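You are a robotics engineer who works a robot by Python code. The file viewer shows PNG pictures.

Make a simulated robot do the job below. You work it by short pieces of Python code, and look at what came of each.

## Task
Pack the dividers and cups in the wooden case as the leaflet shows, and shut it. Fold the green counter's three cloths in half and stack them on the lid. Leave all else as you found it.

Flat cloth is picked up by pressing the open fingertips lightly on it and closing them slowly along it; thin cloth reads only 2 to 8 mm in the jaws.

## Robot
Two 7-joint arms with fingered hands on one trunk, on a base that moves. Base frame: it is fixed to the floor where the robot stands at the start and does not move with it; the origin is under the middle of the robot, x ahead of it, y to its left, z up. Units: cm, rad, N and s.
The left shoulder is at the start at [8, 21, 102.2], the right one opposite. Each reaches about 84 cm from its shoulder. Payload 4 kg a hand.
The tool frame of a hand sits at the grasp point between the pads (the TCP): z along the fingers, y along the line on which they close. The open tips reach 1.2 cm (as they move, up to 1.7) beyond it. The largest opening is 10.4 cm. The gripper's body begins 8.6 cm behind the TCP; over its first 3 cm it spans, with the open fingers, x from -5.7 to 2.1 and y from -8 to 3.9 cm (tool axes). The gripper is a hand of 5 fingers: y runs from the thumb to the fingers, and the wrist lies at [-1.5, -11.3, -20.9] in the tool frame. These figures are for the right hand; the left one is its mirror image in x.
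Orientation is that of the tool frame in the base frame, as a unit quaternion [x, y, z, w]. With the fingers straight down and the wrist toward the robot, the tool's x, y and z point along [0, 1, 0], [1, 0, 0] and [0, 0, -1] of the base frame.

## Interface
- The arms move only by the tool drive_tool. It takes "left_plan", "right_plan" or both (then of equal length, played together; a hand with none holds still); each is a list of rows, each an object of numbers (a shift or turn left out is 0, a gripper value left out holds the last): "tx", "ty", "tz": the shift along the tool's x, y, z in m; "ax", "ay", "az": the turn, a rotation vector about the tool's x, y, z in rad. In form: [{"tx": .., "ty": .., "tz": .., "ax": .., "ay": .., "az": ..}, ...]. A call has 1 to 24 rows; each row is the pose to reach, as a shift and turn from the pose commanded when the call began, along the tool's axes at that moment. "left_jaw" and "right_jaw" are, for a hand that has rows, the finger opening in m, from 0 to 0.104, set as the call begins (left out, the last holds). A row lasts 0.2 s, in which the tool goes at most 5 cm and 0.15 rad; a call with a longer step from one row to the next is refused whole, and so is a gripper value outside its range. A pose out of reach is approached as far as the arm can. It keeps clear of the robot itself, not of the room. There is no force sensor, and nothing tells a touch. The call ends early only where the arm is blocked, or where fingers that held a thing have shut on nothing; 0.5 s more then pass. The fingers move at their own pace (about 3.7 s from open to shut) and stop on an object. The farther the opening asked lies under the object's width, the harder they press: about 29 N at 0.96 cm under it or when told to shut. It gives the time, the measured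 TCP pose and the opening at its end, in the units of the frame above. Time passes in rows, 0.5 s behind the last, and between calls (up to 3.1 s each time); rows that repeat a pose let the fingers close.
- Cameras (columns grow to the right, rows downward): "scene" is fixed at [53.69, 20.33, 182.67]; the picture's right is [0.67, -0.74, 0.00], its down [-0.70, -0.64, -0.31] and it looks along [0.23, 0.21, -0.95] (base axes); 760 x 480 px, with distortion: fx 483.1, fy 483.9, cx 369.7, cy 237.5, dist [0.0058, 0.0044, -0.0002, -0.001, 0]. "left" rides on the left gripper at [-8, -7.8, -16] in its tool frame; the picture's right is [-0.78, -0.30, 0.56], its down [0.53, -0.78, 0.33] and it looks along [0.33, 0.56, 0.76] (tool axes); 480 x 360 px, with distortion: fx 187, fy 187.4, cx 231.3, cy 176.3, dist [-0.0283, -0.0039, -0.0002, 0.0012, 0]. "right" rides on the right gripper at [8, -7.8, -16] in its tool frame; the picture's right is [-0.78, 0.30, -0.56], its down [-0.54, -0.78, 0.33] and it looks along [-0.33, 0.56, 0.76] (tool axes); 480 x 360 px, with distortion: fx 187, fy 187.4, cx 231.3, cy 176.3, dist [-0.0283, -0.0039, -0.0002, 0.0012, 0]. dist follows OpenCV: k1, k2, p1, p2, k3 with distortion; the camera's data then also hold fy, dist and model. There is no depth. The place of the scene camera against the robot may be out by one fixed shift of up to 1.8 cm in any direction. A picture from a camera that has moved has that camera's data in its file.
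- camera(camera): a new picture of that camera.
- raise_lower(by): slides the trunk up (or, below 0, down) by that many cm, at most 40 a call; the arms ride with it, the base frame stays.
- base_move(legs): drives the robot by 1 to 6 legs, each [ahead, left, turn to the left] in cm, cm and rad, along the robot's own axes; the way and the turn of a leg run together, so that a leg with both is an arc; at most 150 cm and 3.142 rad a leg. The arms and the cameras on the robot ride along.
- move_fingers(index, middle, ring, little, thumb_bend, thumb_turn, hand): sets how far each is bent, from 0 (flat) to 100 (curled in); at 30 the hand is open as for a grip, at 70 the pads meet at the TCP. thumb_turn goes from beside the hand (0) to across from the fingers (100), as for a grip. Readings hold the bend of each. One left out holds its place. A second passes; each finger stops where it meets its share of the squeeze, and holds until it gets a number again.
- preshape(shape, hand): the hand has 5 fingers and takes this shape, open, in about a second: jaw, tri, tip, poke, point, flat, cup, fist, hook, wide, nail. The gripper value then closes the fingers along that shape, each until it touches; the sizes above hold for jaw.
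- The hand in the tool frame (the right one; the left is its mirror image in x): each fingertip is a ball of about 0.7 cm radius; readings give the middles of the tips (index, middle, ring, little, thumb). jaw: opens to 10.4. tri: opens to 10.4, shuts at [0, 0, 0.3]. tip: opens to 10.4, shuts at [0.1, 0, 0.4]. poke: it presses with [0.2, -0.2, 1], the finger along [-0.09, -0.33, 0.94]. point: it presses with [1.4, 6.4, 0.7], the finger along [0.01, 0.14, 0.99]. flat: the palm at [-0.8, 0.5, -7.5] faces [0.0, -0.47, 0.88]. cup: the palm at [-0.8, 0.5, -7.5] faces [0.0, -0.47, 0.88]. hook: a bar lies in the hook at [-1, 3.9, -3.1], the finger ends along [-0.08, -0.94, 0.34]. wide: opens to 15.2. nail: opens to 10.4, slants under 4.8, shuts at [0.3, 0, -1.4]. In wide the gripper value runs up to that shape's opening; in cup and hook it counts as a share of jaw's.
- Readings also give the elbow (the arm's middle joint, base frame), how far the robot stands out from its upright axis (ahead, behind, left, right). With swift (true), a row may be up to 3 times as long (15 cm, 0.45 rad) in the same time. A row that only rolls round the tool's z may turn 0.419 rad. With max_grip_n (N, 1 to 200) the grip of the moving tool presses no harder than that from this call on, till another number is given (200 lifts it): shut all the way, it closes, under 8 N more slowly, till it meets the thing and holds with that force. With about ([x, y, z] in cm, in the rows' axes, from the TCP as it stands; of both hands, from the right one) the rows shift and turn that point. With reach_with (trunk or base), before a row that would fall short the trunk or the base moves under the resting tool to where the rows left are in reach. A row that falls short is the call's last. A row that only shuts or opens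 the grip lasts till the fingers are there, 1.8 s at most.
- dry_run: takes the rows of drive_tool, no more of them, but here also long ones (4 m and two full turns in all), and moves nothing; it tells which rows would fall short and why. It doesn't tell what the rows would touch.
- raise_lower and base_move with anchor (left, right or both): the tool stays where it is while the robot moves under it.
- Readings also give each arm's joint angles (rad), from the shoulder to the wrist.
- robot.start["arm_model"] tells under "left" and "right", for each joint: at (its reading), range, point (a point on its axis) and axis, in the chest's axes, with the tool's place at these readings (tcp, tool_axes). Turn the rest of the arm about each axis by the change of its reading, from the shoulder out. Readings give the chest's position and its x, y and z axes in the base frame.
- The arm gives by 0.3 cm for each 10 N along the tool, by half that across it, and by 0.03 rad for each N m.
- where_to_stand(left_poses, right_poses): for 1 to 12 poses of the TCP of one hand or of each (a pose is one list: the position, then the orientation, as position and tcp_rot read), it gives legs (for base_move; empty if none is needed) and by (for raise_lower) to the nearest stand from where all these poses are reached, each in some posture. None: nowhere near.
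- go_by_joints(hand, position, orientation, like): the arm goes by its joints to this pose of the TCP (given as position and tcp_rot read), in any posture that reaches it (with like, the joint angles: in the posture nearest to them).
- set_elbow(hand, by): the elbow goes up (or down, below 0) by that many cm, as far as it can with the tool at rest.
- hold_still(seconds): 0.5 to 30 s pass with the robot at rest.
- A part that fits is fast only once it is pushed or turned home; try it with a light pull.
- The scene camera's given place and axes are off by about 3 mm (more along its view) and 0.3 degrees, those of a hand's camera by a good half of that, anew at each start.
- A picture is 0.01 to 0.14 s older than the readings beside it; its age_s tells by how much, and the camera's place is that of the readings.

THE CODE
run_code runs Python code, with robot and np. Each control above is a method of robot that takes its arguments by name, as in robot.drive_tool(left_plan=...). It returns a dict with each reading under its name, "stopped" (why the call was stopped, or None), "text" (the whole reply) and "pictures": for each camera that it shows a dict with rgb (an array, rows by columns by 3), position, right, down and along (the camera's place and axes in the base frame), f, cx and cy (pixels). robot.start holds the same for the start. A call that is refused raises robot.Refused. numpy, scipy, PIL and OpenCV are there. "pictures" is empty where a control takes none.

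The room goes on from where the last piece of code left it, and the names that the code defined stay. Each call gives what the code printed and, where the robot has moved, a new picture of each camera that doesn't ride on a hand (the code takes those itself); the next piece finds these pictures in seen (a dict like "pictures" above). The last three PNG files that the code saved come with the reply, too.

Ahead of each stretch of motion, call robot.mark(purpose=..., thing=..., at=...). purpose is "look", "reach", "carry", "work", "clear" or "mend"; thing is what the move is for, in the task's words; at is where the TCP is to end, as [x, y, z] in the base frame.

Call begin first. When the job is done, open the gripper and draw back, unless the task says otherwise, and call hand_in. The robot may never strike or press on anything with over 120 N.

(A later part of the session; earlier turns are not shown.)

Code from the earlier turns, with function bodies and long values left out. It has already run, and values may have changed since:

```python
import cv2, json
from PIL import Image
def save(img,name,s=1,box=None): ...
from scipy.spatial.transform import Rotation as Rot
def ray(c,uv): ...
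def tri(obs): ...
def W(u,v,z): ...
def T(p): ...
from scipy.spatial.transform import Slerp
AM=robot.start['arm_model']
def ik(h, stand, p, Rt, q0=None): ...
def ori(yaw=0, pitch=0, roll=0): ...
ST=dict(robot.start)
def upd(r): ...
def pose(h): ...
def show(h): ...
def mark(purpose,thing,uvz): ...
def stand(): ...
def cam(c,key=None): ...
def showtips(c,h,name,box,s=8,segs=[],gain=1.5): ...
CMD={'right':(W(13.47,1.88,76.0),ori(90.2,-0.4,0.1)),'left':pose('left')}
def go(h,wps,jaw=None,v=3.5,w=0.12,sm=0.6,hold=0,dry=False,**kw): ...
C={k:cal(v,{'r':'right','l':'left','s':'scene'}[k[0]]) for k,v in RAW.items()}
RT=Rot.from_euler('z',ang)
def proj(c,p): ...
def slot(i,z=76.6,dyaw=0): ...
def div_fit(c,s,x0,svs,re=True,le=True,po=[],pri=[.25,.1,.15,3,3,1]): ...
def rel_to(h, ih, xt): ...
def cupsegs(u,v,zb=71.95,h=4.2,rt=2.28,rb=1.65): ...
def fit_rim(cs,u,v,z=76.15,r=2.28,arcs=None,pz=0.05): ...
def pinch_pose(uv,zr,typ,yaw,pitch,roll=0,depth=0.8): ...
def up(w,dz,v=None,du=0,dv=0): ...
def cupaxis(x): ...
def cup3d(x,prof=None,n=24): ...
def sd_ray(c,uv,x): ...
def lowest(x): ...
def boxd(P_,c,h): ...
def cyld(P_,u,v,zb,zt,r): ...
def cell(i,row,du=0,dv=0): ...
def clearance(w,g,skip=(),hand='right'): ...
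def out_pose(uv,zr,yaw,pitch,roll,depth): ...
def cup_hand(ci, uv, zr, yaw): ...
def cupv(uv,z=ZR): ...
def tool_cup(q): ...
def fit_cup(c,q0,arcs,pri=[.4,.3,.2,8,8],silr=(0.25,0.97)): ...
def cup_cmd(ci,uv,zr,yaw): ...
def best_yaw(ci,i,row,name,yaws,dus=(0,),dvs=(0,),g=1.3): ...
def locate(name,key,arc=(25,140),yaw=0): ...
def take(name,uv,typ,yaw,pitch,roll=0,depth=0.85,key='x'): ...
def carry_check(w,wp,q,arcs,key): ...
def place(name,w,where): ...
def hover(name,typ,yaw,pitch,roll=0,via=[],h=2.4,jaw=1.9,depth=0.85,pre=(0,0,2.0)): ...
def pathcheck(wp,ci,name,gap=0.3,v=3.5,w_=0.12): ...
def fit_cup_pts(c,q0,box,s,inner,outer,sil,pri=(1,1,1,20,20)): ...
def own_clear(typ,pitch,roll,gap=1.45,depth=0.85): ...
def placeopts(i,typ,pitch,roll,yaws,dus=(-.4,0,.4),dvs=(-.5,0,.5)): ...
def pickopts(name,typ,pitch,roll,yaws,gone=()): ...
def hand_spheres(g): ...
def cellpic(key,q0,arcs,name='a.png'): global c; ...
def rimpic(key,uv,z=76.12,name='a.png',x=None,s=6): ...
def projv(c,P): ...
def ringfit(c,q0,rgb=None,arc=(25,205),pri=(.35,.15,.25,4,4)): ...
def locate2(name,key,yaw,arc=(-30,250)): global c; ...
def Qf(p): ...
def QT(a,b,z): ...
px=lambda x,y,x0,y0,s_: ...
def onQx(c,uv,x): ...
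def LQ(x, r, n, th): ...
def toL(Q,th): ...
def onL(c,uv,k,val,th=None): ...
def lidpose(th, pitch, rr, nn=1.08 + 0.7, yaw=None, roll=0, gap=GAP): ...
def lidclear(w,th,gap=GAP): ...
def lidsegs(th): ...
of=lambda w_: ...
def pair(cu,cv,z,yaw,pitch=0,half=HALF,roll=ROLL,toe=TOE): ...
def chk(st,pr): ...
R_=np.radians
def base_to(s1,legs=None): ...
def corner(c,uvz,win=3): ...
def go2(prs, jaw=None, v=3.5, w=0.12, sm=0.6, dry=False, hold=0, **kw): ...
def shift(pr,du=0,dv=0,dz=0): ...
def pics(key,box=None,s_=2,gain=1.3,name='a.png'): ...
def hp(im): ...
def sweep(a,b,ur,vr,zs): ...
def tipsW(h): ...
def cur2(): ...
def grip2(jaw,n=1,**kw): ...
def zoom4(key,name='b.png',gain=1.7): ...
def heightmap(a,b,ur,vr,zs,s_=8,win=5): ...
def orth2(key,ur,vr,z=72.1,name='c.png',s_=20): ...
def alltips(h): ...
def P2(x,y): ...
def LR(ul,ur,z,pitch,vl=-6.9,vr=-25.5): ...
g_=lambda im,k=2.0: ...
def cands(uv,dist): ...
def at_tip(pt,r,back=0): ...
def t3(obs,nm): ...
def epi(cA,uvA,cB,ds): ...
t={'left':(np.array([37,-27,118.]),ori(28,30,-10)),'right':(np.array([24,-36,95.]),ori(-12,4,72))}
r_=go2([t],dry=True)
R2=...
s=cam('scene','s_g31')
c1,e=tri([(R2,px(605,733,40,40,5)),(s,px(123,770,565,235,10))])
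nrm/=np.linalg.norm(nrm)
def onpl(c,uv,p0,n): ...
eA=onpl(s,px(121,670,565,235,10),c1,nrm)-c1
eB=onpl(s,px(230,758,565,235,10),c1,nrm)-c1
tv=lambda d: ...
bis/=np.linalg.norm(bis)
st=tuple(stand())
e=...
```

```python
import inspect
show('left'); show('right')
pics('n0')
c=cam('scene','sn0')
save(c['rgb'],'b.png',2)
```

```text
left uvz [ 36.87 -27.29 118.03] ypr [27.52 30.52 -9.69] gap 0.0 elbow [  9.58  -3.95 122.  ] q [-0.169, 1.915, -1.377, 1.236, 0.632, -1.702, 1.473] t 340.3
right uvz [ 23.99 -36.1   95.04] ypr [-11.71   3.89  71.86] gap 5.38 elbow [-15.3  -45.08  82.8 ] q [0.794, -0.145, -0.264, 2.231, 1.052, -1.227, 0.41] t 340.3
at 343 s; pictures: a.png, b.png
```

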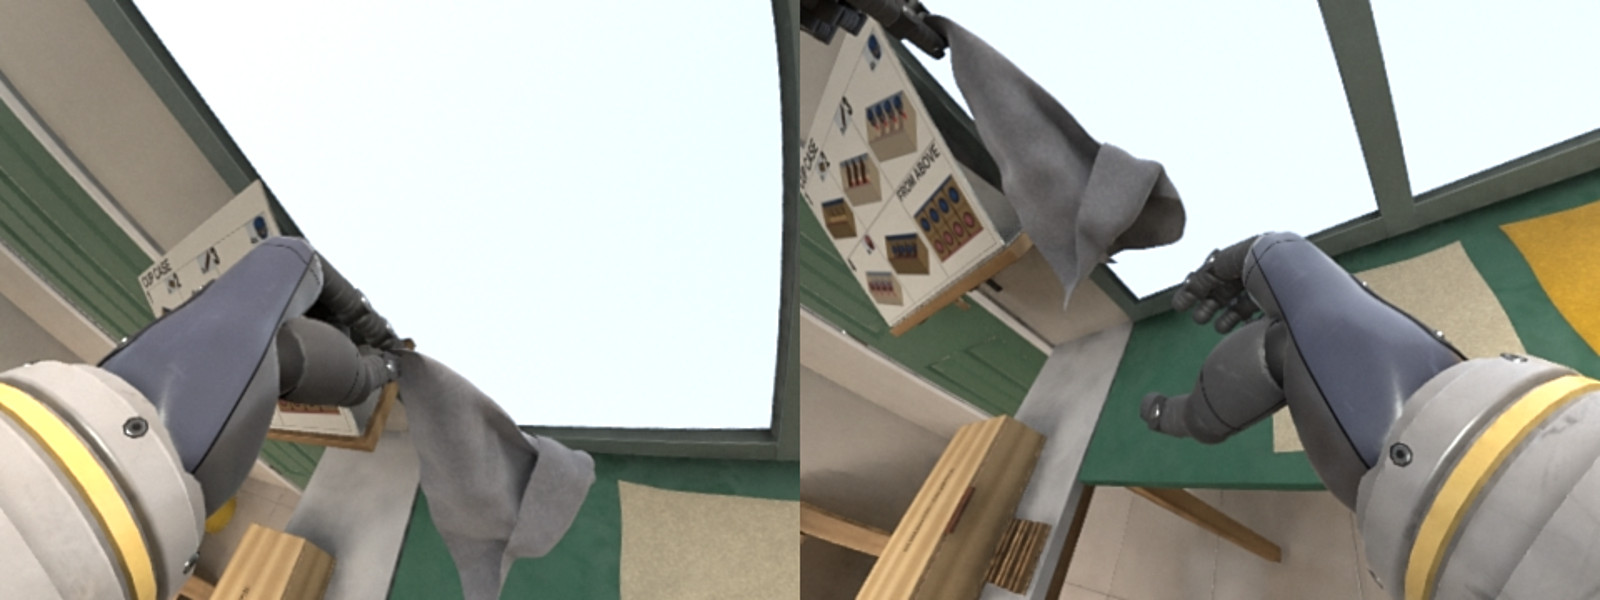

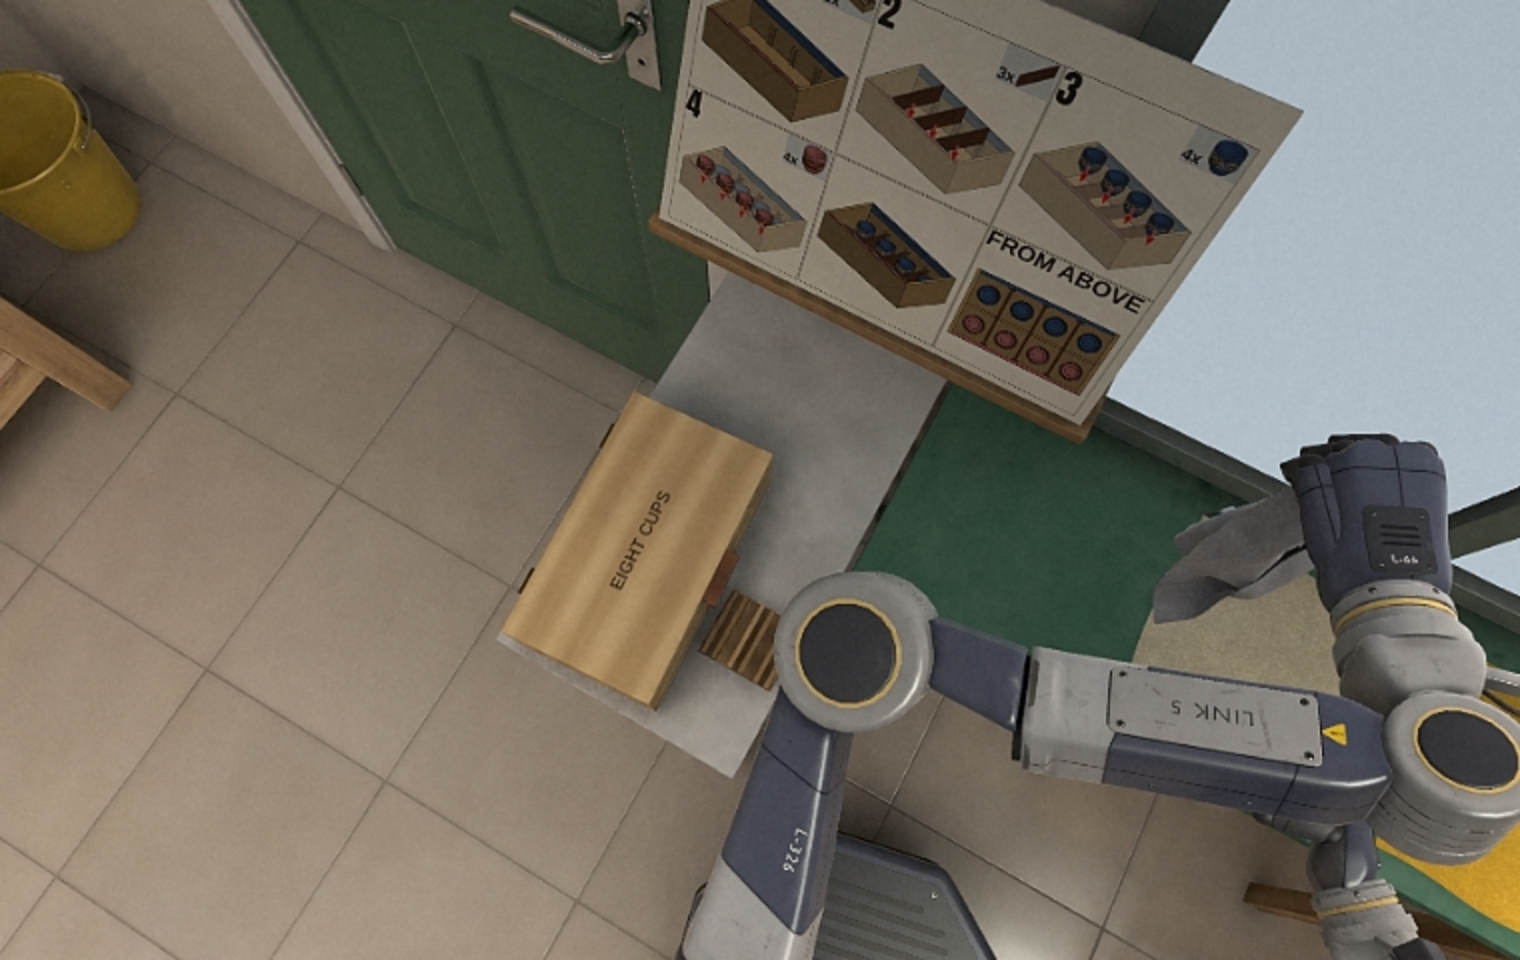

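```python
save(g_(C['rn0']['rgb'],1.5),'a.png',5,(60,0,300,220))
save(g_(C['ln0']['rgb'],1.5),'b.png',5,(220,190,400,360))
n_=np.array([-0.38,0.59,0.71]);b_=np.array([0.83,-0.13,0.55]);cc=T(c1)
st=stand();print(st)
q0=np.array(ST['right_joint angles'])
res=[]
for yaw in range(-60,130,15):
  for pitch in range(-20,80,15):
    for roll in range(-40,121,15):
        r=ori(yaw,pitch,roll);M=RT.inv().as_matrix()@r.as_matrix()
        yn=abs(M[:,1]@n_);zb=M[:,2]@b_
        if yn>0.7 and zb>-0.1: res.append((yaw,pitch,roll,round(M[:,1]@n_,2),round(zb,2)))
print(len(res))
for x in res:
    r=ori(*x[:3]);p=at_tip(cc+1.3*b_,r)[0]
    e=ik('right',st,W(*p),r,q0)
    if e[0]<0.3 and e[3]>0.1: print(x,round(e[3],2),e[1].round(1),e[2].round(0))
```

```text
[-21.83 -29.26   0.21 112.23]
64
(-60, -20, 50, np.float64(-0.9), np.float64(0.05)) 0.1 [ 1.8 -1.1 -2.   2.  -1.1 -1.4  1.3] [-12. -23.  97.]
(-60, -20, 65, np.float64(-0.9), np.float64(0.3)) 0.29 [ 1.6 -0.9 -1.9  2.1 -1.  -1.1  1.6] [-16. -27.  92.]
(-60, -20, 80, np.float64(-0.9), np.float64(0.52)) 0.46 [ 1.4 -0.7 -1.8  2.1 -1.1 -0.9  2. ] [-19. -32.  89.]
(-60, -20, 95, np.float64(-0.9), np.float64(0.71)) 0.34 [ 1.2 -0.6 -1.6  2.  -1.4 -0.7  2.7] [-20. -36.  87.]
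(-60, -20, 110, np.float64(-0.9), np.float64(0.85)) 0.64 [ 1.1 -0.5 -1.6  1.8  1.2  0.7  0.2] [-20. -38.  86.]
(-60, -5, 50, np.float64(-0.76), np.float64(0.12)) 0.18 [ 1.6 -1.  -2.   2.  -1.3 -1.2  1.4] [-15. -25.  95.]
(-60, -5, 65, np.float64(-0.76), np.float64(0.34)) 0.37 [ 1.5 -0.8 -1.9  2.1 -1.2 -1.   1.7] [-18. -29.  91.]
(-60, -5, 80, np.float64(-0.76), np.float64(0.54)) 0.52 [ 1.3 -0.6 -1.7  2.  -1.3 -0.8  2.1] [-20. -35.  87.]
(-60, -5, 95, np.float64(-0.76), np.float64(0.7)) 0.62 [ 1.1 -0.5 -1.5  1.9  1.5  0.7 -0.4] [-20. -39.  86.]
(-60, -5, 110, np.float64(-0.76), np.float64(0.82)) 0.76 [ 1.1 -0.4 -1.5  1.8  1.   0.7  0.3] [-19. -41.  85.]
(-45, -20, 65, np.float64(-0.89), np.float64(0.13)) 0.16 [ 1.7 -0.9 -1.9  2.2 -0.6 -1.2  1.2] [-13. -26.  92.]
(-45, -20, 80, np.float64(-0.89), np.float64(0.36)) 0.35 [ 1.4 -0.6 -1.7  2.2 -0.5 -0.9  1.5] [-17. -33.  87.]
(-45, -20, 95, np.float64(-0.89), np.float64(0.56)) 0.43 [ 1.1 -0.6 -1.4  2.1 -0.6 -0.5  1.9] [-21. -36.  87.]
(-45, -20, 110, np.float64(-0.89), np.float64(0.72)) 0.59 [ 0.5 -0.1 -1.1  2.   1.8  0.7  0. ] [-15. -48.  83.]
(-45, -5, 50, np.float64(-0.75), np.float64(-0.01)) 0.15 [ 1.7 -1.  -2.   2.1 -0.9 -1.2  0.9] [-13. -24.  94.]
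(-45, -5, 65, np.float64(-0.75), np.float64(0.19)) 0.33 [ 1.5 -0.7 -1.8  2.2 -0.7 -1.   1.2] [-16. -30.  90.]
(-45, -5, 80, np.float64(-0.75), np.float64(0.38)) 0.38 [ 1.2 -0.5 -1.5  2.2 -0.6 -0.7  1.6] [-18. -38.  85.]
(-45, -5, 95, np.float64(-0.75), np.float64(0.55)) 0.49 [ 1.1 -0.6 -1.2  2.1 -0.4 -0.2  1.5] [-23. -35.  89.]
(-45, -5, 110, np.float64(-0.75), np.float64(0.67)) 0.67 [ 0.5 -0.2 -1.   1.9  1.3  0.5  0.3] [-17. -47.  83.]
(-30, -20, 80, np.float64(-0.83), np.float64(0.16)) 0.34 [ 0.1  0.1 -0.3  2.2  0.1 -1.1  1.7] [ -8. -49.  82.]
(-30, -20, 95, np.float64(-0.83), np.float64(0.37)) 0.39 [ 0.8 -0.1 -1.   2.2 -0.  -0.7  1.8] [-15. -47.  83.]
(-30, -20, 110, np.float64(-0.83), np.float64(0.55)) 0.51 [ 1.  -0.4 -1.1  2.1  0.3 -0.3  1.4] [-21. -40.  85.]
(-15, -20, 80, np.float64(-0.73), np.float64(-0.05)) 0.43 [ 0.5  0.2 -0.5  2.1  0.6 -1.2  1.4] [ -5. -51.  83.]
(-15, -20, 95, np.float64(-0.73), np.float64(0.16)) 0.45 [ 0.5  0.  -0.5  2.1  0.7 -0.8  1.4] [-12. -49.  82.]
(-15, -20, 110, np.float64(-0.73), np.float64(0.36)) 0.53 [ 0.6 -0.2 -0.6  2.   0.9 -0.5  1.2] [-16. -47.  83.]
(45, 70, -40, np.float64(0.72), np.float64(0.65)) 0.57 [ 0.9 -0.4 -1.2  2.   0.5  0.2 -1.2] [-21. -42.  85.]
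(45, 70, -25, np.float64(0.72), np.float64(0.54)) 0.49 [ 0.4 -0.2 -0.7  2.1  0.2 -0.  -0.4] [-18. -48.  83.]
(45, 70, -10, np.float64(0.72), np.float64(0.39)) 0.5 [ 0.4 -0.1 -0.5  2.1  1.4 -0.4 -1.4] [-16. -48.  83.]
(45, 70, 5, np.float64(0.72), np.float64(0.22)) 0.6 [ 0.5 -0.  -0.4  2.   1.6 -0.7 -1.3] [-12. -48.  82.]
(45, 70, 20, np.float64(0.72), np.float64(0.03)) 0.77 [ 0.4  0.1 -0.2  1.8  1.7 -1.  -1.2] [ -8. -49.  82.]
(60, 40, -40, np.float64(0.7), np.float64(0.33)) 0.33 [ 0.3  0.1 -0.7  2.2 -0.1 -0.9 -0.4] [ -7. -50.  82.]
(60, 40, -25, np.float64(0.7), np.float64(0.13)) 0.36 [ 0.5  0.3 -0.7  2.2  0.4 -1.  -0.4] [ -3. -52.  83.]
(60, 40, -10, np.float64(0.7), np.float64(-0.09)) 0.47 [ 0.7  0.5 -0.8  2.1  0.9 -1.1 -0.4] [  0. -56.  85.]
(60, 55, -40, np.float64(0.77), np.float64(0.45)) 0.39 [ 0.3 -0.1 -0.6  2.2  0.  -0.4 -0.5] [-14. -49.  82.]
(60, 55, -25, np.float64(0.77), np.float64(0.27)) 0.4 [ 0.5  0.  -0.5  2.2  0.7 -0.7 -0.8] [-11. -49.  82.]
(60, 55, -10, np.float64(0.77), np.float64(0.07)) 0.5 [ 0.6  0.2 -0.5  2.1  1.1 -0.9 -0.9] [ -7. -50.  82.]
(60, 70, -40, np.float64(0.78), np.float64(0.58)) 0.52 [ 0.  -0.2 -0.3  2.   0.1  0.1 -0.4] [-17. -50.  83.]
(60, 70, -25, np.float64(0.78), np.float64(0.42)) 0.52 [ 0.5 -0.1 -0.5  2.   1.5 -0.5 -1.6] [-16. -47.  83.]
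(60, 70, -10, np.float64(0.78), np.float64(0.23)) 0.62 [ 0.5  0.  -0.4  2.   1.6 -0.8 -1.4] [-11. -49.  82.]
(60, 70, 5, np.float64(0.78), np.float64(0.03)) 0.78 [ 0.4  0.2 -0.2  1.8  1.7 -1.  -1.3] [ -7. -49.  82.]
(75, 25, -40, np.float64(0.73), np.float64(0.18)) 0.38 [ 0.7  0.6 -1.   2.2  0.5 -1.1 -0.4] [  4. -58.  87.]
(75, 25, -25, np.float64(0.73), np.float64(-0.06)) 0.51 [ 0.8  0.9 -1.1  2.1  0.9 -1.1 -0.3] [  7. -63.  93.]
(75, 40, -40, np.float64(0.82), np.float64(0.26)) 0.37 [ 0.5  0.2 -0.7  2.2  0.6 -0.9 -0.8] [ -6. -51.  82.]
(75, 40, -25, np.float64(0.82), np.float64(0.02)) 0.48 [ 0.7  0.4 -0.8  2.1  1.  -1.  -0.7] [ -1. -55.  84.]
(75, 55, -40, np.float64(0.85), np.float64(0.35)) 0.44 [ 0.5 -0.  -0.5  2.1  1.  -0.6 -1.2] [-12. -49.  82.]
(75, 55, -25, np.float64(0.85), np.float64(0.13)) 0.53 [ 0.6  0.2 -0.5  2.   1.2 -0.9 -1.1] [ -7. -50.  82.]
(75, 55, -10, np.float64(0.85), np.float64(-0.09)) 0.7 [ 0.7  0.3 -0.5  1.9  1.5 -1.1 -1. ] [ -3. -53.  83.]
(75, 70, -40, np.float64(0.83), np.float64(0.46)) 0.56 [ 0.7 -0.1 -0.7  2.   1.7 -0.5 -1.8] [-16. -47.  83.]
(75, 70, -25, np.float64(0.83), np.float64(0.26)) 0.64 [ 0.5  0.  -0.4  1.9  1.7 -0.8 -1.5] [-11. -49.  82.]
(75, 70, -10, np.float64(0.83), np.float64(0.04)) 0.8 [ 0.4  0.2 -0.2  1.8  1.8 -1.1 -1.4] [ -6. -49.  82.]
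(90, 10, -40, np.float64(0.7), np.float64(0.1)) 0.51 [ 0.8  1.1 -1.2  2.1  1.  -1.1 -0.5] [ 10. -65.  98.]
(90, 25, -40, np.float64(0.83), np.float64(0.11)) 0.49 [ 0.8  0.7 -1.   2.1  1.  -1.1 -0.8] [  4. -60.  88.]
(90, 40, -40, np.float64(0.91), np.float64(0.15)) 0.51 [ 0.7  0.3 -0.7  2.1  1.1 -1.  -1.1] [ -3. -53.  83.]
(90, 55, -40, np.float64(0.92), np.float64(0.21)) 0.58 [ 0.6  0.1 -0.4  2.   1.4 -0.9 -1.4] [ -8. -50.  82.]
(90, 55, -25, np.float64(0.92), np.float64(-0.03)) 0.73 [ 0.7  0.3 -0.5  1.8  1.6 -1.1 -1.2] [ -3. -53.  83.]
(90, 70, -40, np.float64(0.87), np.float64(0.3)) 0.68 [ 0.5  0.  -0.3  1.9  1.8 -0.8 -1.7] [-11. -49.  82.]
(90, 70, -25, np.float64(0.87), np.float64(0.07)) 0.83 [ 0.4  0.2 -0.1  1.7  1.8 -1.1 -1.5] [ -6. -49.  82.]
(105, 10, -40, np.float64(0.78), np.float64(0.03)) 0.64 [ 0.9  1.  -1.1  1.9  1.3 -1.1 -1. ] [ 10. -65.  96.]
(105, 25, -40, np.float64(0.91), np.float64(0.0)) 0.66 [ 0.9  0.8 -0.9  1.9  1.4 -1.1 -1.2] [  5. -61.  90.]
(105, 40, -40, np.float64(0.97), np.float64(0.0)) 0.71 [ 0.8  0.5 -0.7  1.9  1.5 -1.2 -1.3] [  1. -56.  85.]
(105, 55, -40, np.float64(0.96), np.float64(0.04)) 0.79 [ 0.6  0.3 -0.4  1.8  1.7 -1.2 -1.5] [ -3. -52.  83.]
(105, 70, -40, np.float64(0.9), np.float64(0.1)) 0.83 [ 0.3  0.2 -0.1  1.7  1.9 -1.2 -1.6] [ -5. -49.  82.]
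(120, 10, -40, np.float64(0.81), np.float64(-0.06)) 0.76 [ 0.8  1.1 -1.   1.7  1.6 -1.2 -1.4] [ 10. -64.  97.]
at 343 s; pictures: a.png, b.png
```

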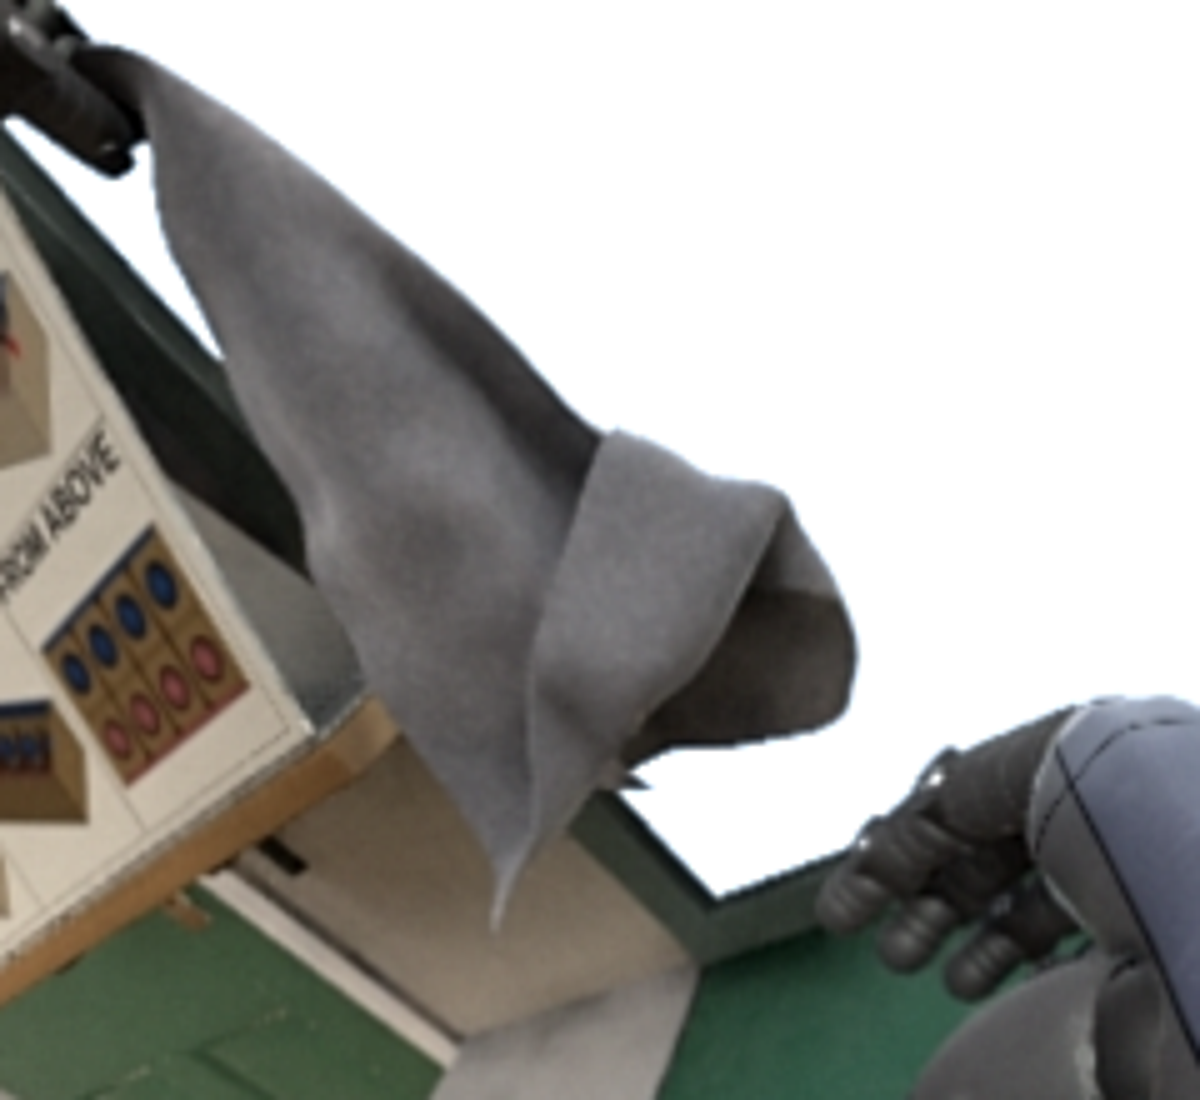

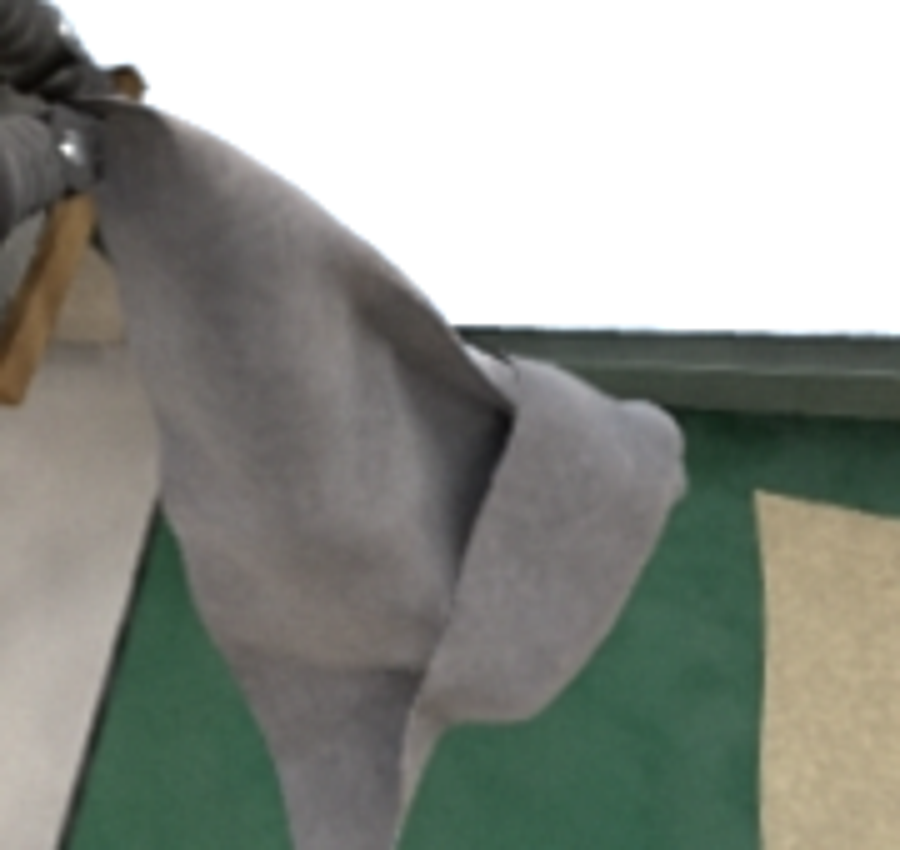

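```python
def axo(z,y):
    z=np.array(z,float);z/=np.linalg.norm(z);y=np.array(y,float);y-=z*(y@z);y/=np.linalg.norm(y)
    return RT*Rot.from_matrix(np.c_[np.cross(y,z),y,z])
def axs(r): return (RT.inv()*r).as_matrix().T
print(np.array(AM['left']['range']).round(2).tolist())
for z,y in [((1,0.1,0.2),(-0.2,0.4,0.9)),((1,0.3,0),(-0.1,0.3,0.9)),((1,0.2,-0.2),(0,0.4,0.9)),((1,0,0),(0,0.5,0.85))]:
    r=axo(z,y);p=at_tip(cc+1.3*b_,r)[0];e=ik('right',st,W(*p),r,q0)
    print(z,y,'yn',(axs(r)[1]@n_).round(2),'zb',(axs(r)[2]@b_).round(2),round(e[0],2),round(e[3],2),e[1].round(1),e[2].round(0))
# left: laying poses with reduced twist
stl=np.array([-21.8,-29.2,R_(60),112.2]);ql=np.array(ST['left_joint angles'])
for zz in [(0.6,0.3,-0.74),(0.5,0.5,-0.7),(0.7,0.1,-0.7),(0.7,0.5,-0.5)]:
    qq=ql.copy()
    for tw in range(0,200,30):
        r=axo(zz,(0,0,1))*Rot.from_euler('z',-tw,degrees=True)
        out=[]
        for p in [(5,14,106),(5,27,92),(5,14,84)]:
            e=ik('left',stl,W(*p),r,qq);out.append((round(float(e[0]),1),round(float(e[3]),2)))
        qq=e[1]
        print(zz,tw,'x',axs(r)[0].round(2),'y',axs(r)[1].round(2),out,e[1].round(1),e[2].round(0))
```

```text
[[-1.87, 1.87], [-1.15, 2.16], [-2.57, 2.57], [0.03, 2.57], [-2.86, 2.86], [-2.01, 2.01], [-3.0, 3.0]]
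(1, 0.1, 0.2) (-0.2, 0.4, 0.9) yn 0.95 zb 0.9 0.0 0.87 [ 0.3 -0.1 -0.6  1.7 -0.   0.7 -0.7] [-15. -49.  83.]
(1, 0.3, 0) (-0.1, 0.3, 0.9) yn 0.89 zb 0.76 0.0 0.71 [ 0.1 -0.2 -0.4  1.9 -0.3  0.5 -0.2] [-17. -49.  83.]
(1, 0.2, -0.2) (0, 0.4, 0.9) yn 0.85 zb 0.67 0.0 0.54 [ 0.2 -0.2 -0.5  2.   0.   0.1 -0.6] [-17. -49.  83.]
(1, 0, 0) (0, 0.5, 0.85) yn 0.91 zb 0.83 0.0 0.69 [ 0.4 -0.2 -0.8  1.9  0.2  0.4 -1. ] [-18. -48.  83.]
(0.6, 0.3, -0.74) 0 x [-0.45  0.89  0.  ] y [0.66 0.33 0.67] [(0.0, 0.48), (0.0, 0.95), (0.0, 0.74)] [ 1.   0.5 -1.8  1.8 -0.2 -0.4  0.7] [-45.   0.  86.]
(0.6, 0.3, -0.74) 30 x [-0.72  0.61 -0.34] y [0.35 0.73 0.58] [(0.0, 0.47), (0.0, 0.86), (0.0, 0.72)] [ 0.5  0.  -1.1  1.8 -0.5 -0.6  0.9] [-38. -13.  82.]
(0.6, 0.3, -0.74) 60 x [-0.8   0.16 -0.58] y [-0.06  0.94  0.34] [(0.0, 0.55), (0.0, 0.88), (0.0, 0.77)] [-0.2  0.2 -0.6  1.8 -0.8 -1.1  1.6] [-35.  -9.  82.]
(0.6, 0.3, -0.74) 90 x [-0.66 -0.33 -0.67] y [-0.45  0.89  0.  ] [(0.0, 0.51), (0.0, 0.75), (0.0, 0.58)] [-1.   0.3  0.2  1.7 -0.8 -1.4  1.8] [-28. -12.  83.]
(0.6, 0.3, -0.74) 120 x [-0.35 -0.73 -0.58] y [-0.72  0.61 -0.34] [(0.0, 0.46), (0.0, 0.74), (0.0, 0.51)] [-1.4  0.7  0.9  1.6 -1.  -1.5  2. ] [-19. -19.  88.]
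(0.6, 0.3, -0.74) 150 x [ 0.06 -0.94 -0.34] y [-0.8   0.16 -0.58] [(0.0, 0.32), (0.0, 0.59), (0.0, 0.48)] [-1.4  1.3  1.5  1.5 -1.4 -1.3  2.1] [-10. -23. 103.]
(0.6, 0.3, -0.74) 180 x [ 0.45 -0.89 -0.  ] y [-0.66 -0.33 -0.67] [(0.0, 0.19), (0.0, 0.43), (0.0, 0.59)] [-1.2  1.5  1.6  1.4 -1.4 -1.4  2.3] [ -7. -19. 110.]
(0.5, 0.5, -0.7) 0 x [-0.71  0.71  0.  ] y [0.5  0.5  0.71] [(0.0, 0.46), (0.0, 0.86), (0.0, 0.76)] [ 0.9  0.4 -1.8  1.8 -0.9 -0.8  1.2] [-42.  -1.  85.]
(0.5, 0.5, -0.7) 30 x [-0.86  0.36 -0.36] y [0.08 0.78 0.62] [(0.0, 0.57), (0.0, 0.89), (0.0, 0.84)] [ 0.1  0.1 -1.   1.7 -1.1 -1.   1.6] [-36.  -8.  82.]
(0.5, 0.5, -0.7) 60 x [-0.78 -0.08 -0.62] y [-0.36  0.86  0.36] [(0.0, 0.53), (0.0, 0.84), (0.0, 0.63)] [-0.8  0.3 -0.1  1.6 -1.1 -1.4  1.9] [-30. -11.  83.]
(0.5, 0.5, -0.7) 90 x [-0.5  -0.5  -0.71] y [-0.71  0.71  0.  ] [(0.0, 0.47), (0.0, 0.76), (0.0, 0.48)] [-1.2  0.5  0.5  1.5 -1.1 -1.5  2.1] [-24. -15.  85.]
(0.5, 0.5, -0.7) 120 x [-0.08 -0.78 -0.62] y [-0.86  0.36 -0.36] [(0.0, 0.4), (0.0, 0.69), (0.0, 0.42)] [-1.4  0.9  1.1  1.4 -1.4 -1.5  2.3] [-16. -22.  93.]
(0.5, 0.5, -0.7) 150 x [ 0.36 -0.86 -0.36] y [-0.78 -0.08 -0.62] [(0.0, 0.29), (0.0, 0.58), (0.0, 0.47)] [-1.4  1.3  1.5  1.4 -1.5 -1.3  2.5] [-10. -24. 103.]
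(0.5, 0.5, -0.7) 180 x [ 0.71 -0.71 -0.  ] y [-0.5  -0.5  -0.71] [(0.0, 0.23), (0.0, 0.33), (0.0, 0.3)] [-1.3  1.5  1.7  1.4 -1.4 -1.3  2.7] [ -7. -21. 109.]
(0.7, 0.1, -0.7) 0 x [-0.14  0.99 -0.  ] y [0.7  0.1  0.71] [(0.0, 0.61), (0.0, 0.89), (0.0, 0.71)] [ 0.9  0.9 -1.9  1.7 -0.   0.   0.9] [-48.   9.  94.]
(0.7, 0.1, -0.7) 30 x [-0.47  0.81 -0.36] y [0.53 0.58 0.62] [(0.0, 0.49), (0.0, 0.98), (0.0, 0.76)] [ 1.1  0.4 -1.7  1.8  0.1 -0.4  0.6] [-44.  -3.  85.]
(0.7, 0.1, -0.7) 60 x [-0.67  0.41 -0.62] y [0.23 0.91 0.36] [(0.0, 0.49), (0.0, 0.88), (0.0, 0.57)] [ 1.3 -0.3 -1.6  1.9 -0.1 -0.7  0.5] [-31. -20.  84.]
(0.7, 0.1, -0.7) 90 x [-0.7  -0.1  -0.71] y [-0.14  0.99  0.  ] [(0.0, 0.0), (3.3, 0.0), (0.0, 0.42)] [ 1.4 -0.6 -1.7  1.8 -0.6 -0.9  1. ] [-24. -24.  87.]
(0.7, 0.1, -0.7) 120 x [-0.53 -0.58 -0.62] y [-0.47  0.81 -0.36] [(2.5, 0.0), (5.3, 0.0), (0.0, 0.24)] [ 1.6 -0.8 -1.8  1.8 -0.9 -1.2  1.4] [-18. -24.  92.]
(0.7, 0.1, -0.7) 150 x [-0.23 -0.91 -0.36] y [-0.67  0.41 -0.62] [(7.0, 0.0), (9.3, 0.0), (0.0, 0.06)] [ 1.8 -1.  -1.9  1.6 -1.  -1.5  1.7] [-12. -21.  96.]
(0.7, 0.1, -0.7) 180 x [ 0.14 -0.99  0.  ] y [-0.7  -0.1  -0.71] [(11.4, 0.0), (13.9, 0.0), (2.6, 0.0)] [ 1.9 -1.2 -1.8  1.6 -1.  -1.6  2.1] [-10. -20. 100.]
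(0.7, 0.5, -0.5) 0 x [-0.58  0.81  0.  ] y [0.41 0.29 0.86] [(0.0, 0.43), (0.0, 0.96), (0.0, 0.51)] [ 0.9  0.6 -2.1  1.7 -1.4 -0.7  2. ] [-45.   4.  89.]
(0.7, 0.5, -0.5) 30 x [-0.71  0.56 -0.43] y [0.06 0.66 0.75] [(0.0, 0.47), (0.0, 0.92), (0.0, 0.65)] [ 0.9  0.3 -1.9  1.7 -1.3 -0.9  2.1] [-42.  -3.  84.]
(0.7, 0.5, -0.5) 60 x [-0.64  0.15 -0.75] y [-0.3   0.85  0.43] [(0.0, 0.58), (0.0, 0.92), (0.0, 0.81)] [ 0.1  0.1 -1.   1.7 -1.2 -1.1  2.2] [-37.  -9.  82.]
(0.7, 0.5, -0.5) 90 x [-0.41 -0.29 -0.86] y [-0.58  0.81  0.  ] [(0.0, 0.52), (0.0, 0.89), (0.0, 0.64)] [-0.9  0.2  0.   1.6 -1.  -1.3  2.4] [-31. -11.  83.]
(0.7, 0.5, -0.5) 120 x [-0.06 -0.66 -0.75] y [-0.71  0.56 -0.43] [(0.0, 0.46), (0.0, 0.76), (0.0, 0.52)] [-1.2  0.4  0.6  1.6 -0.9 -1.5  2.5] [-26. -15.  84.]
(0.7, 0.5, -0.5) 150 x [ 0.3  -0.85 -0.43] y [-0.64  0.15 -0.75] [(0.0, 0.45), (0.0, 0.77), (0.0, 0.3)] [-1.6  1.1  1.5  1.7 -1.2 -1.1  2.3] [-13. -27.  99.]
(0.7, 0.5, -0.5) 180 x [ 0.58 -0.81 -0.  ] y [-0.41 -0.29 -0.86] [(0.0, 0.39), (0.0, 0.64), (0.0, 0.48)] [-1.4  1.4  1.7  1.7 -1.1 -1.1  2.3] [ -9. -24. 109.]
at 343 s; pictures: none, as the robot has not moved
```

```python
rR=axo((1,0.25,0.05),(-0.1,0.3,0.9))
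pg=at_tip(cc+1.3*b_,rR)[0];pre=at_tip(cc+1.3*b_,rR,4.0)[0]
print(pg,pre)
r0=CMD['right'][1];sl=Slerp([0,1],Rot.concatenate([r0,rR]));print(np.degrees((r0.inv()*rR).magnitude()))
wp=[((21.5,-33,96.5),sl(0.5)),((22.5,-28.5,98.2),sl(0.92)),(pre,rR,2.0)]
d=go('right',wp,w=0.135,dry=True);print(d if not isinstance(d,dict) else d['text'])
```

```text
[ 28.86 -26.39  98.91] [ 24.98 -27.36  98.72]
111.13504868882099
DRY 16 rows: every row is in reach
every row is in reach
right fingertips at the last pose, as now bent (base frame): [[84.2, 3.5, 101.8], [84.9, 2.1, 102.3], [85.2, 0.5, 103.0], [84.7, -1.2, 103.6], [85.7, 1.1, 95.4]]
at 343 s; pictures: scene
```

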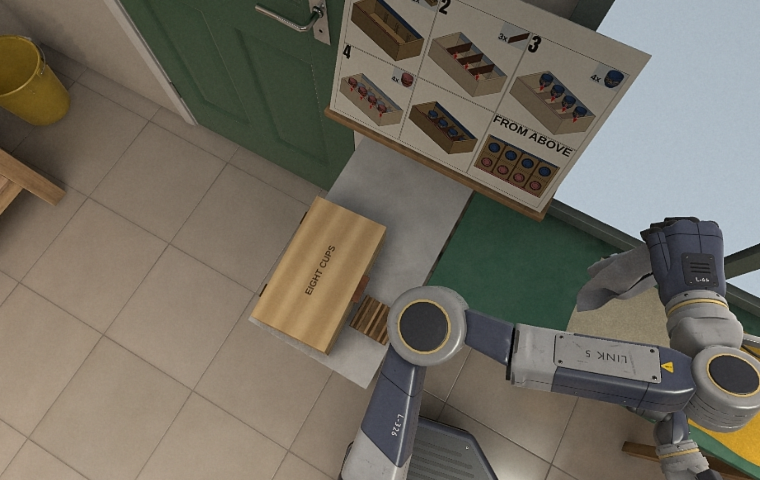

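```python
mark('reach','grey cloth',pre)
upd(robot.preshape(shape='tip',hand='right'))
r=go('right',wp,jaw=0.03,w=0.135);show('right')
pics('n1')
save(g_(C['rn1']['rgb'],1.5),'b.png',5,(120,80,360,280))
print(proj(C['rn1'],c1),proj(C['rn0'],c1))
```

```text
right uvz [ 24.97 -27.43  98.74] ypr [111.74  70.59 -98.3 ] gap 0.0 elbow [-16.38 -56.86  84.21] q [-0.77, -0.307, 0.291, 1.915, 0.375, 0.635, -0.792] t 348.0
   err [-0.01 -0.07  0.02] [ 0.07 -0.12  0.08]
right uvz [ 24.97 -27.43  98.74] ypr [111.74  70.59 -98.3 ] gap 0.0 elbow [-16.38 -56.86  84.21] q [-0.77, -0.307, 0.291, 1.915, 0.375, 0.635, -0.792] t 348.0
[203.88 216.41] [160.56 186.34]
at 348 s; pictures: scene, a.png, b.png
```

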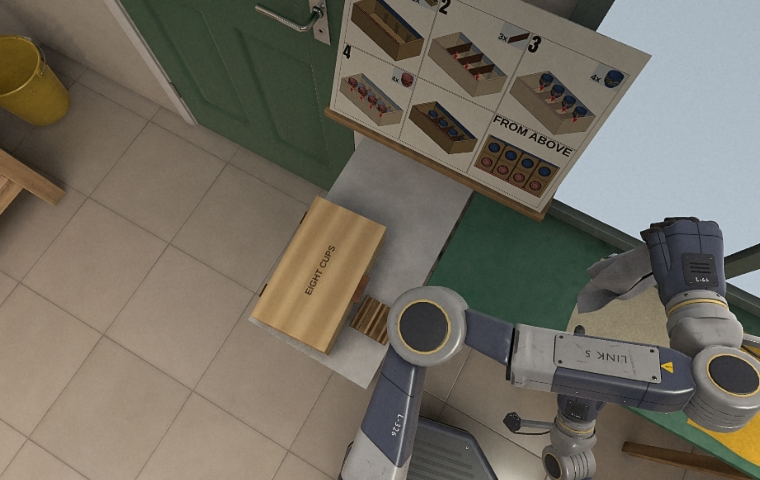

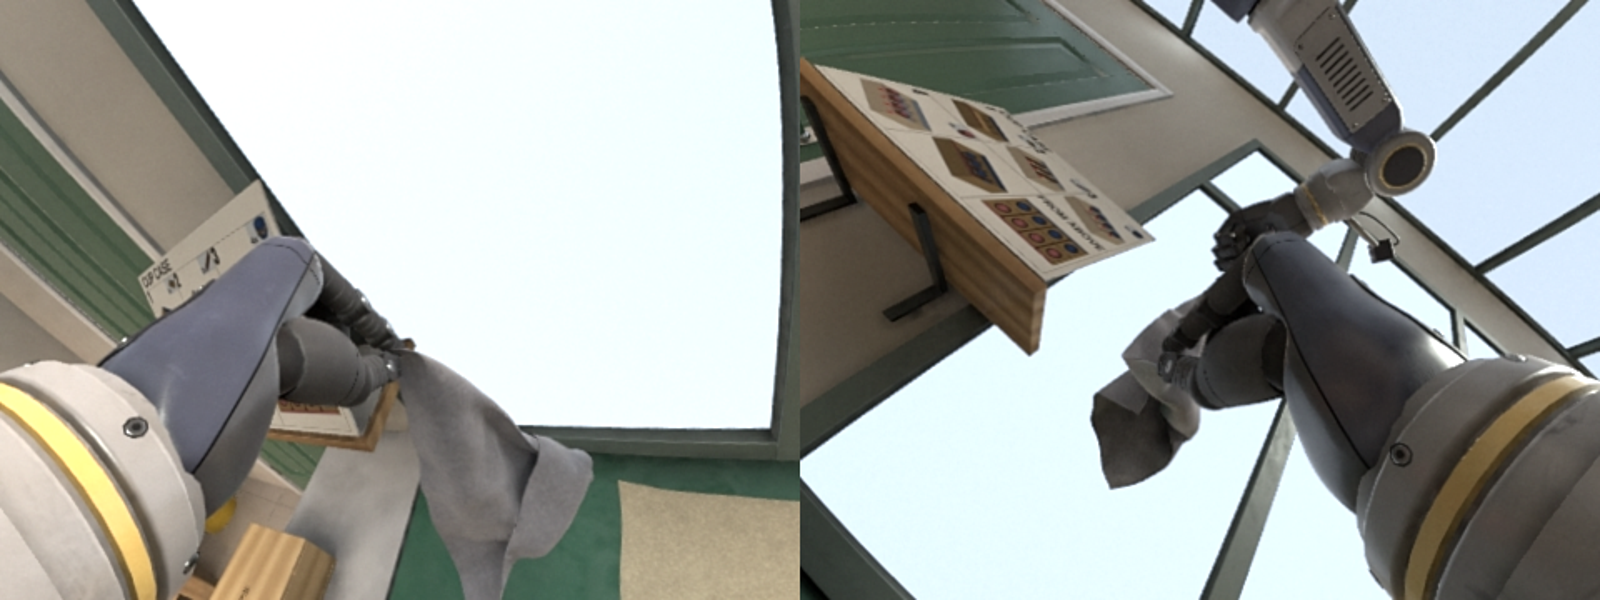

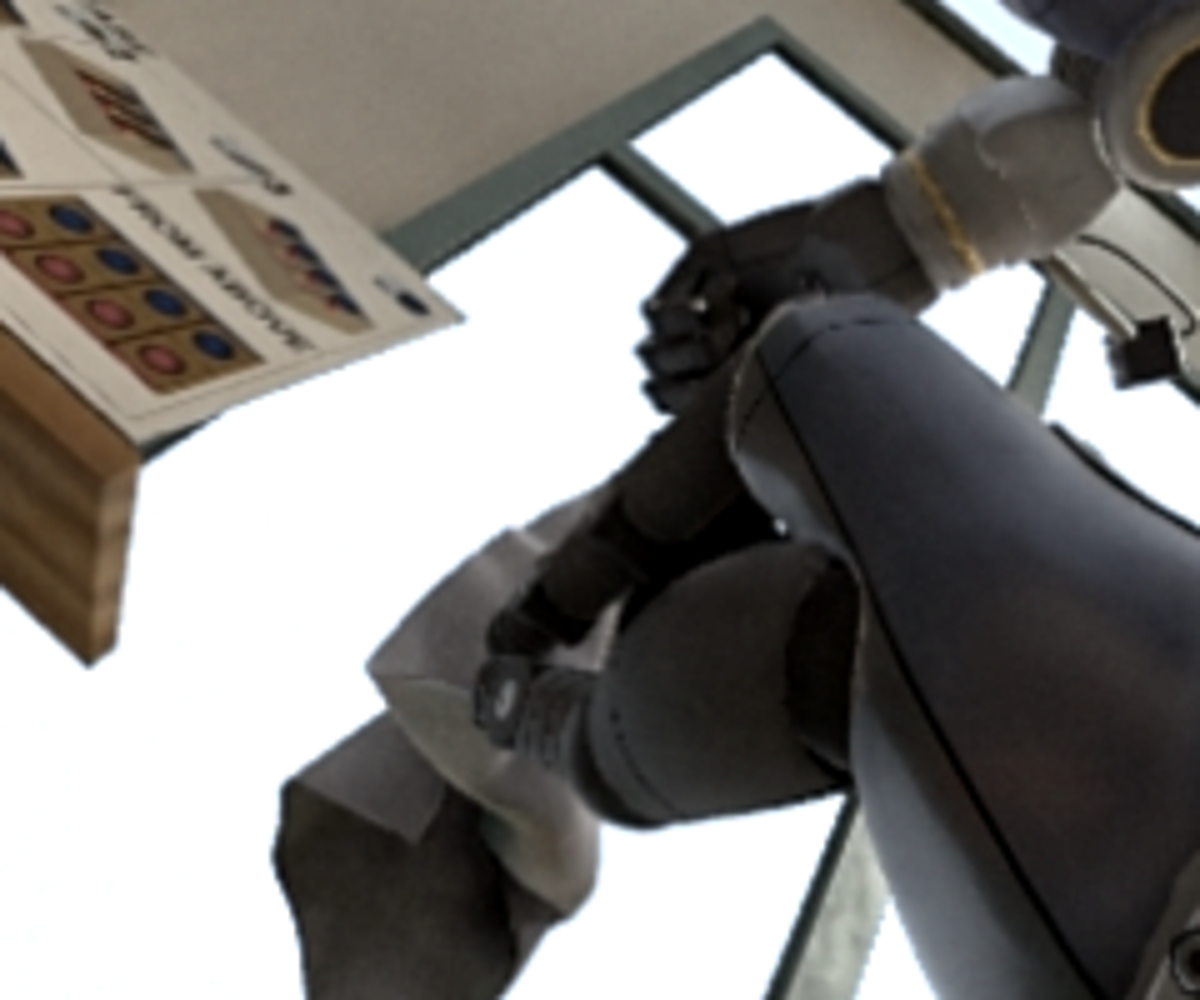

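```python
save(g_(C['rn1']['rgb'],2.4),'b.png',11,(165,175,255,300))
print(proj(C['rn1'],W(*(cc+1.3*b_))),proj(C['rn1'],W(*(cc+np.array([1.52,0.74,0.2])))),proj(C['rn1'],W(*(cc+np.array([0.61,-1.13,1.26])))))
```

```text
[205.79 216.58] [196.45 215.8 ] [215.71 217.39]
at 348 s; pictures: b.png
```

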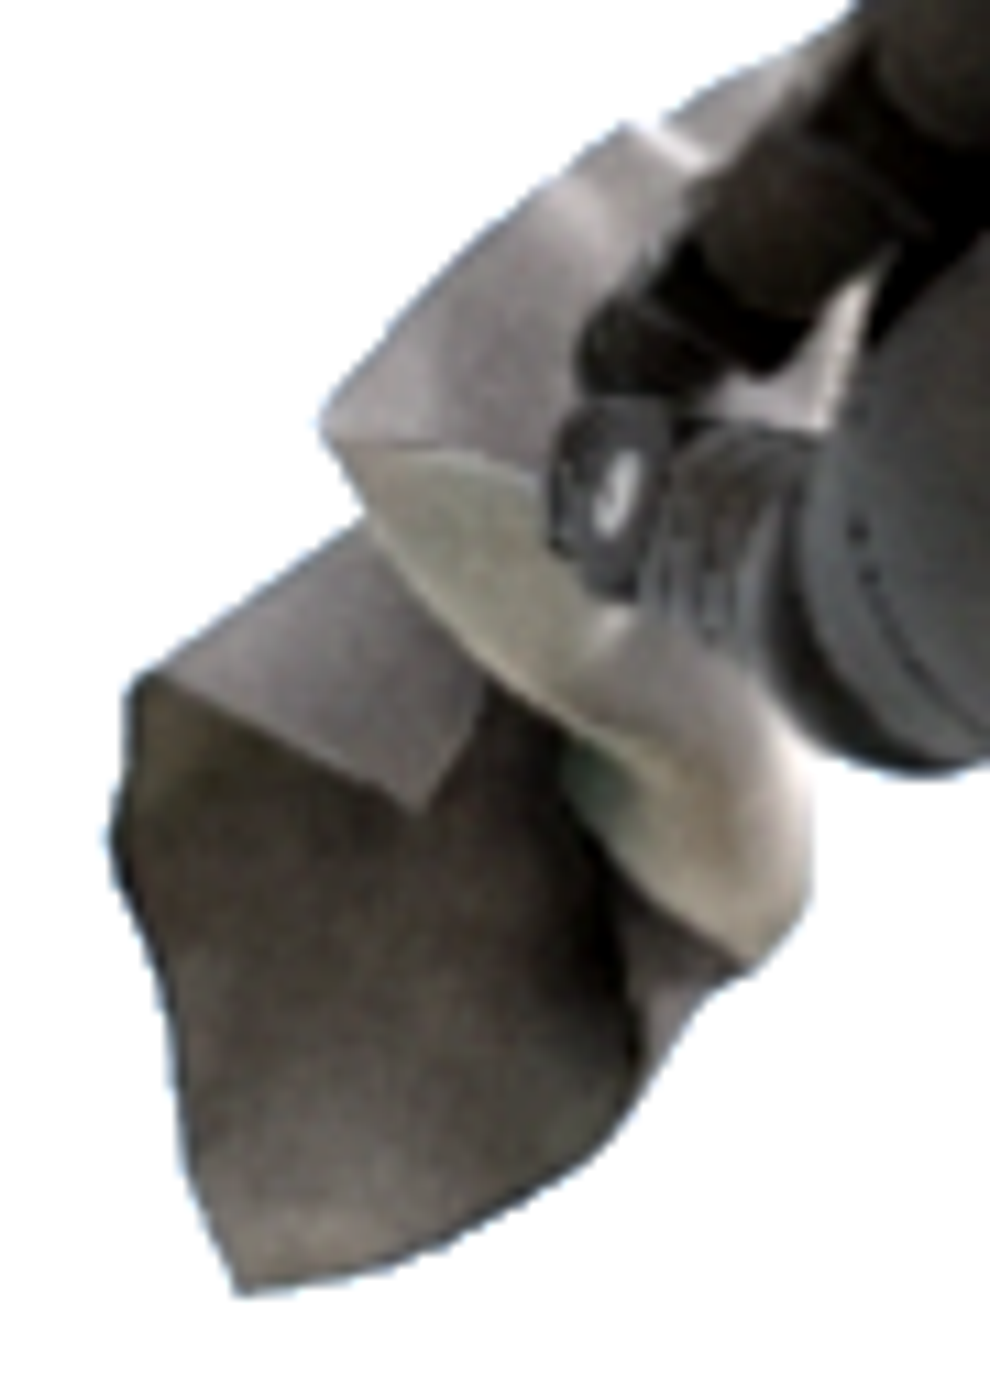

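```python
mark('reach','grey cloth',pg)
r=go('right',[(pre+0.3*(pg-pre),rR,0.3),(pg,rR,0.6)],jaw=2.6)
pics('n2')
showtips(C['rn2'],'right','b.png',(170,170,270,270),10,gain=2.2)
```

```text
right uvz [ 28.88 -26.44  98.87] ypr [111.11  70.68 -97.67] gap 2.52 elbow [-14.13 -53.49  82.9 ] q [-0.801, -0.168, 0.414, 1.822, 0.243, 0.564, -0.646] t 350.8
   err [ 0.02 -0.05 -0.04] [ 0.29 -0.08  0.13]
b.png box (170, 170, 270, 270) s 10
at 351 s; pictures: scene, a.png, b.png
```

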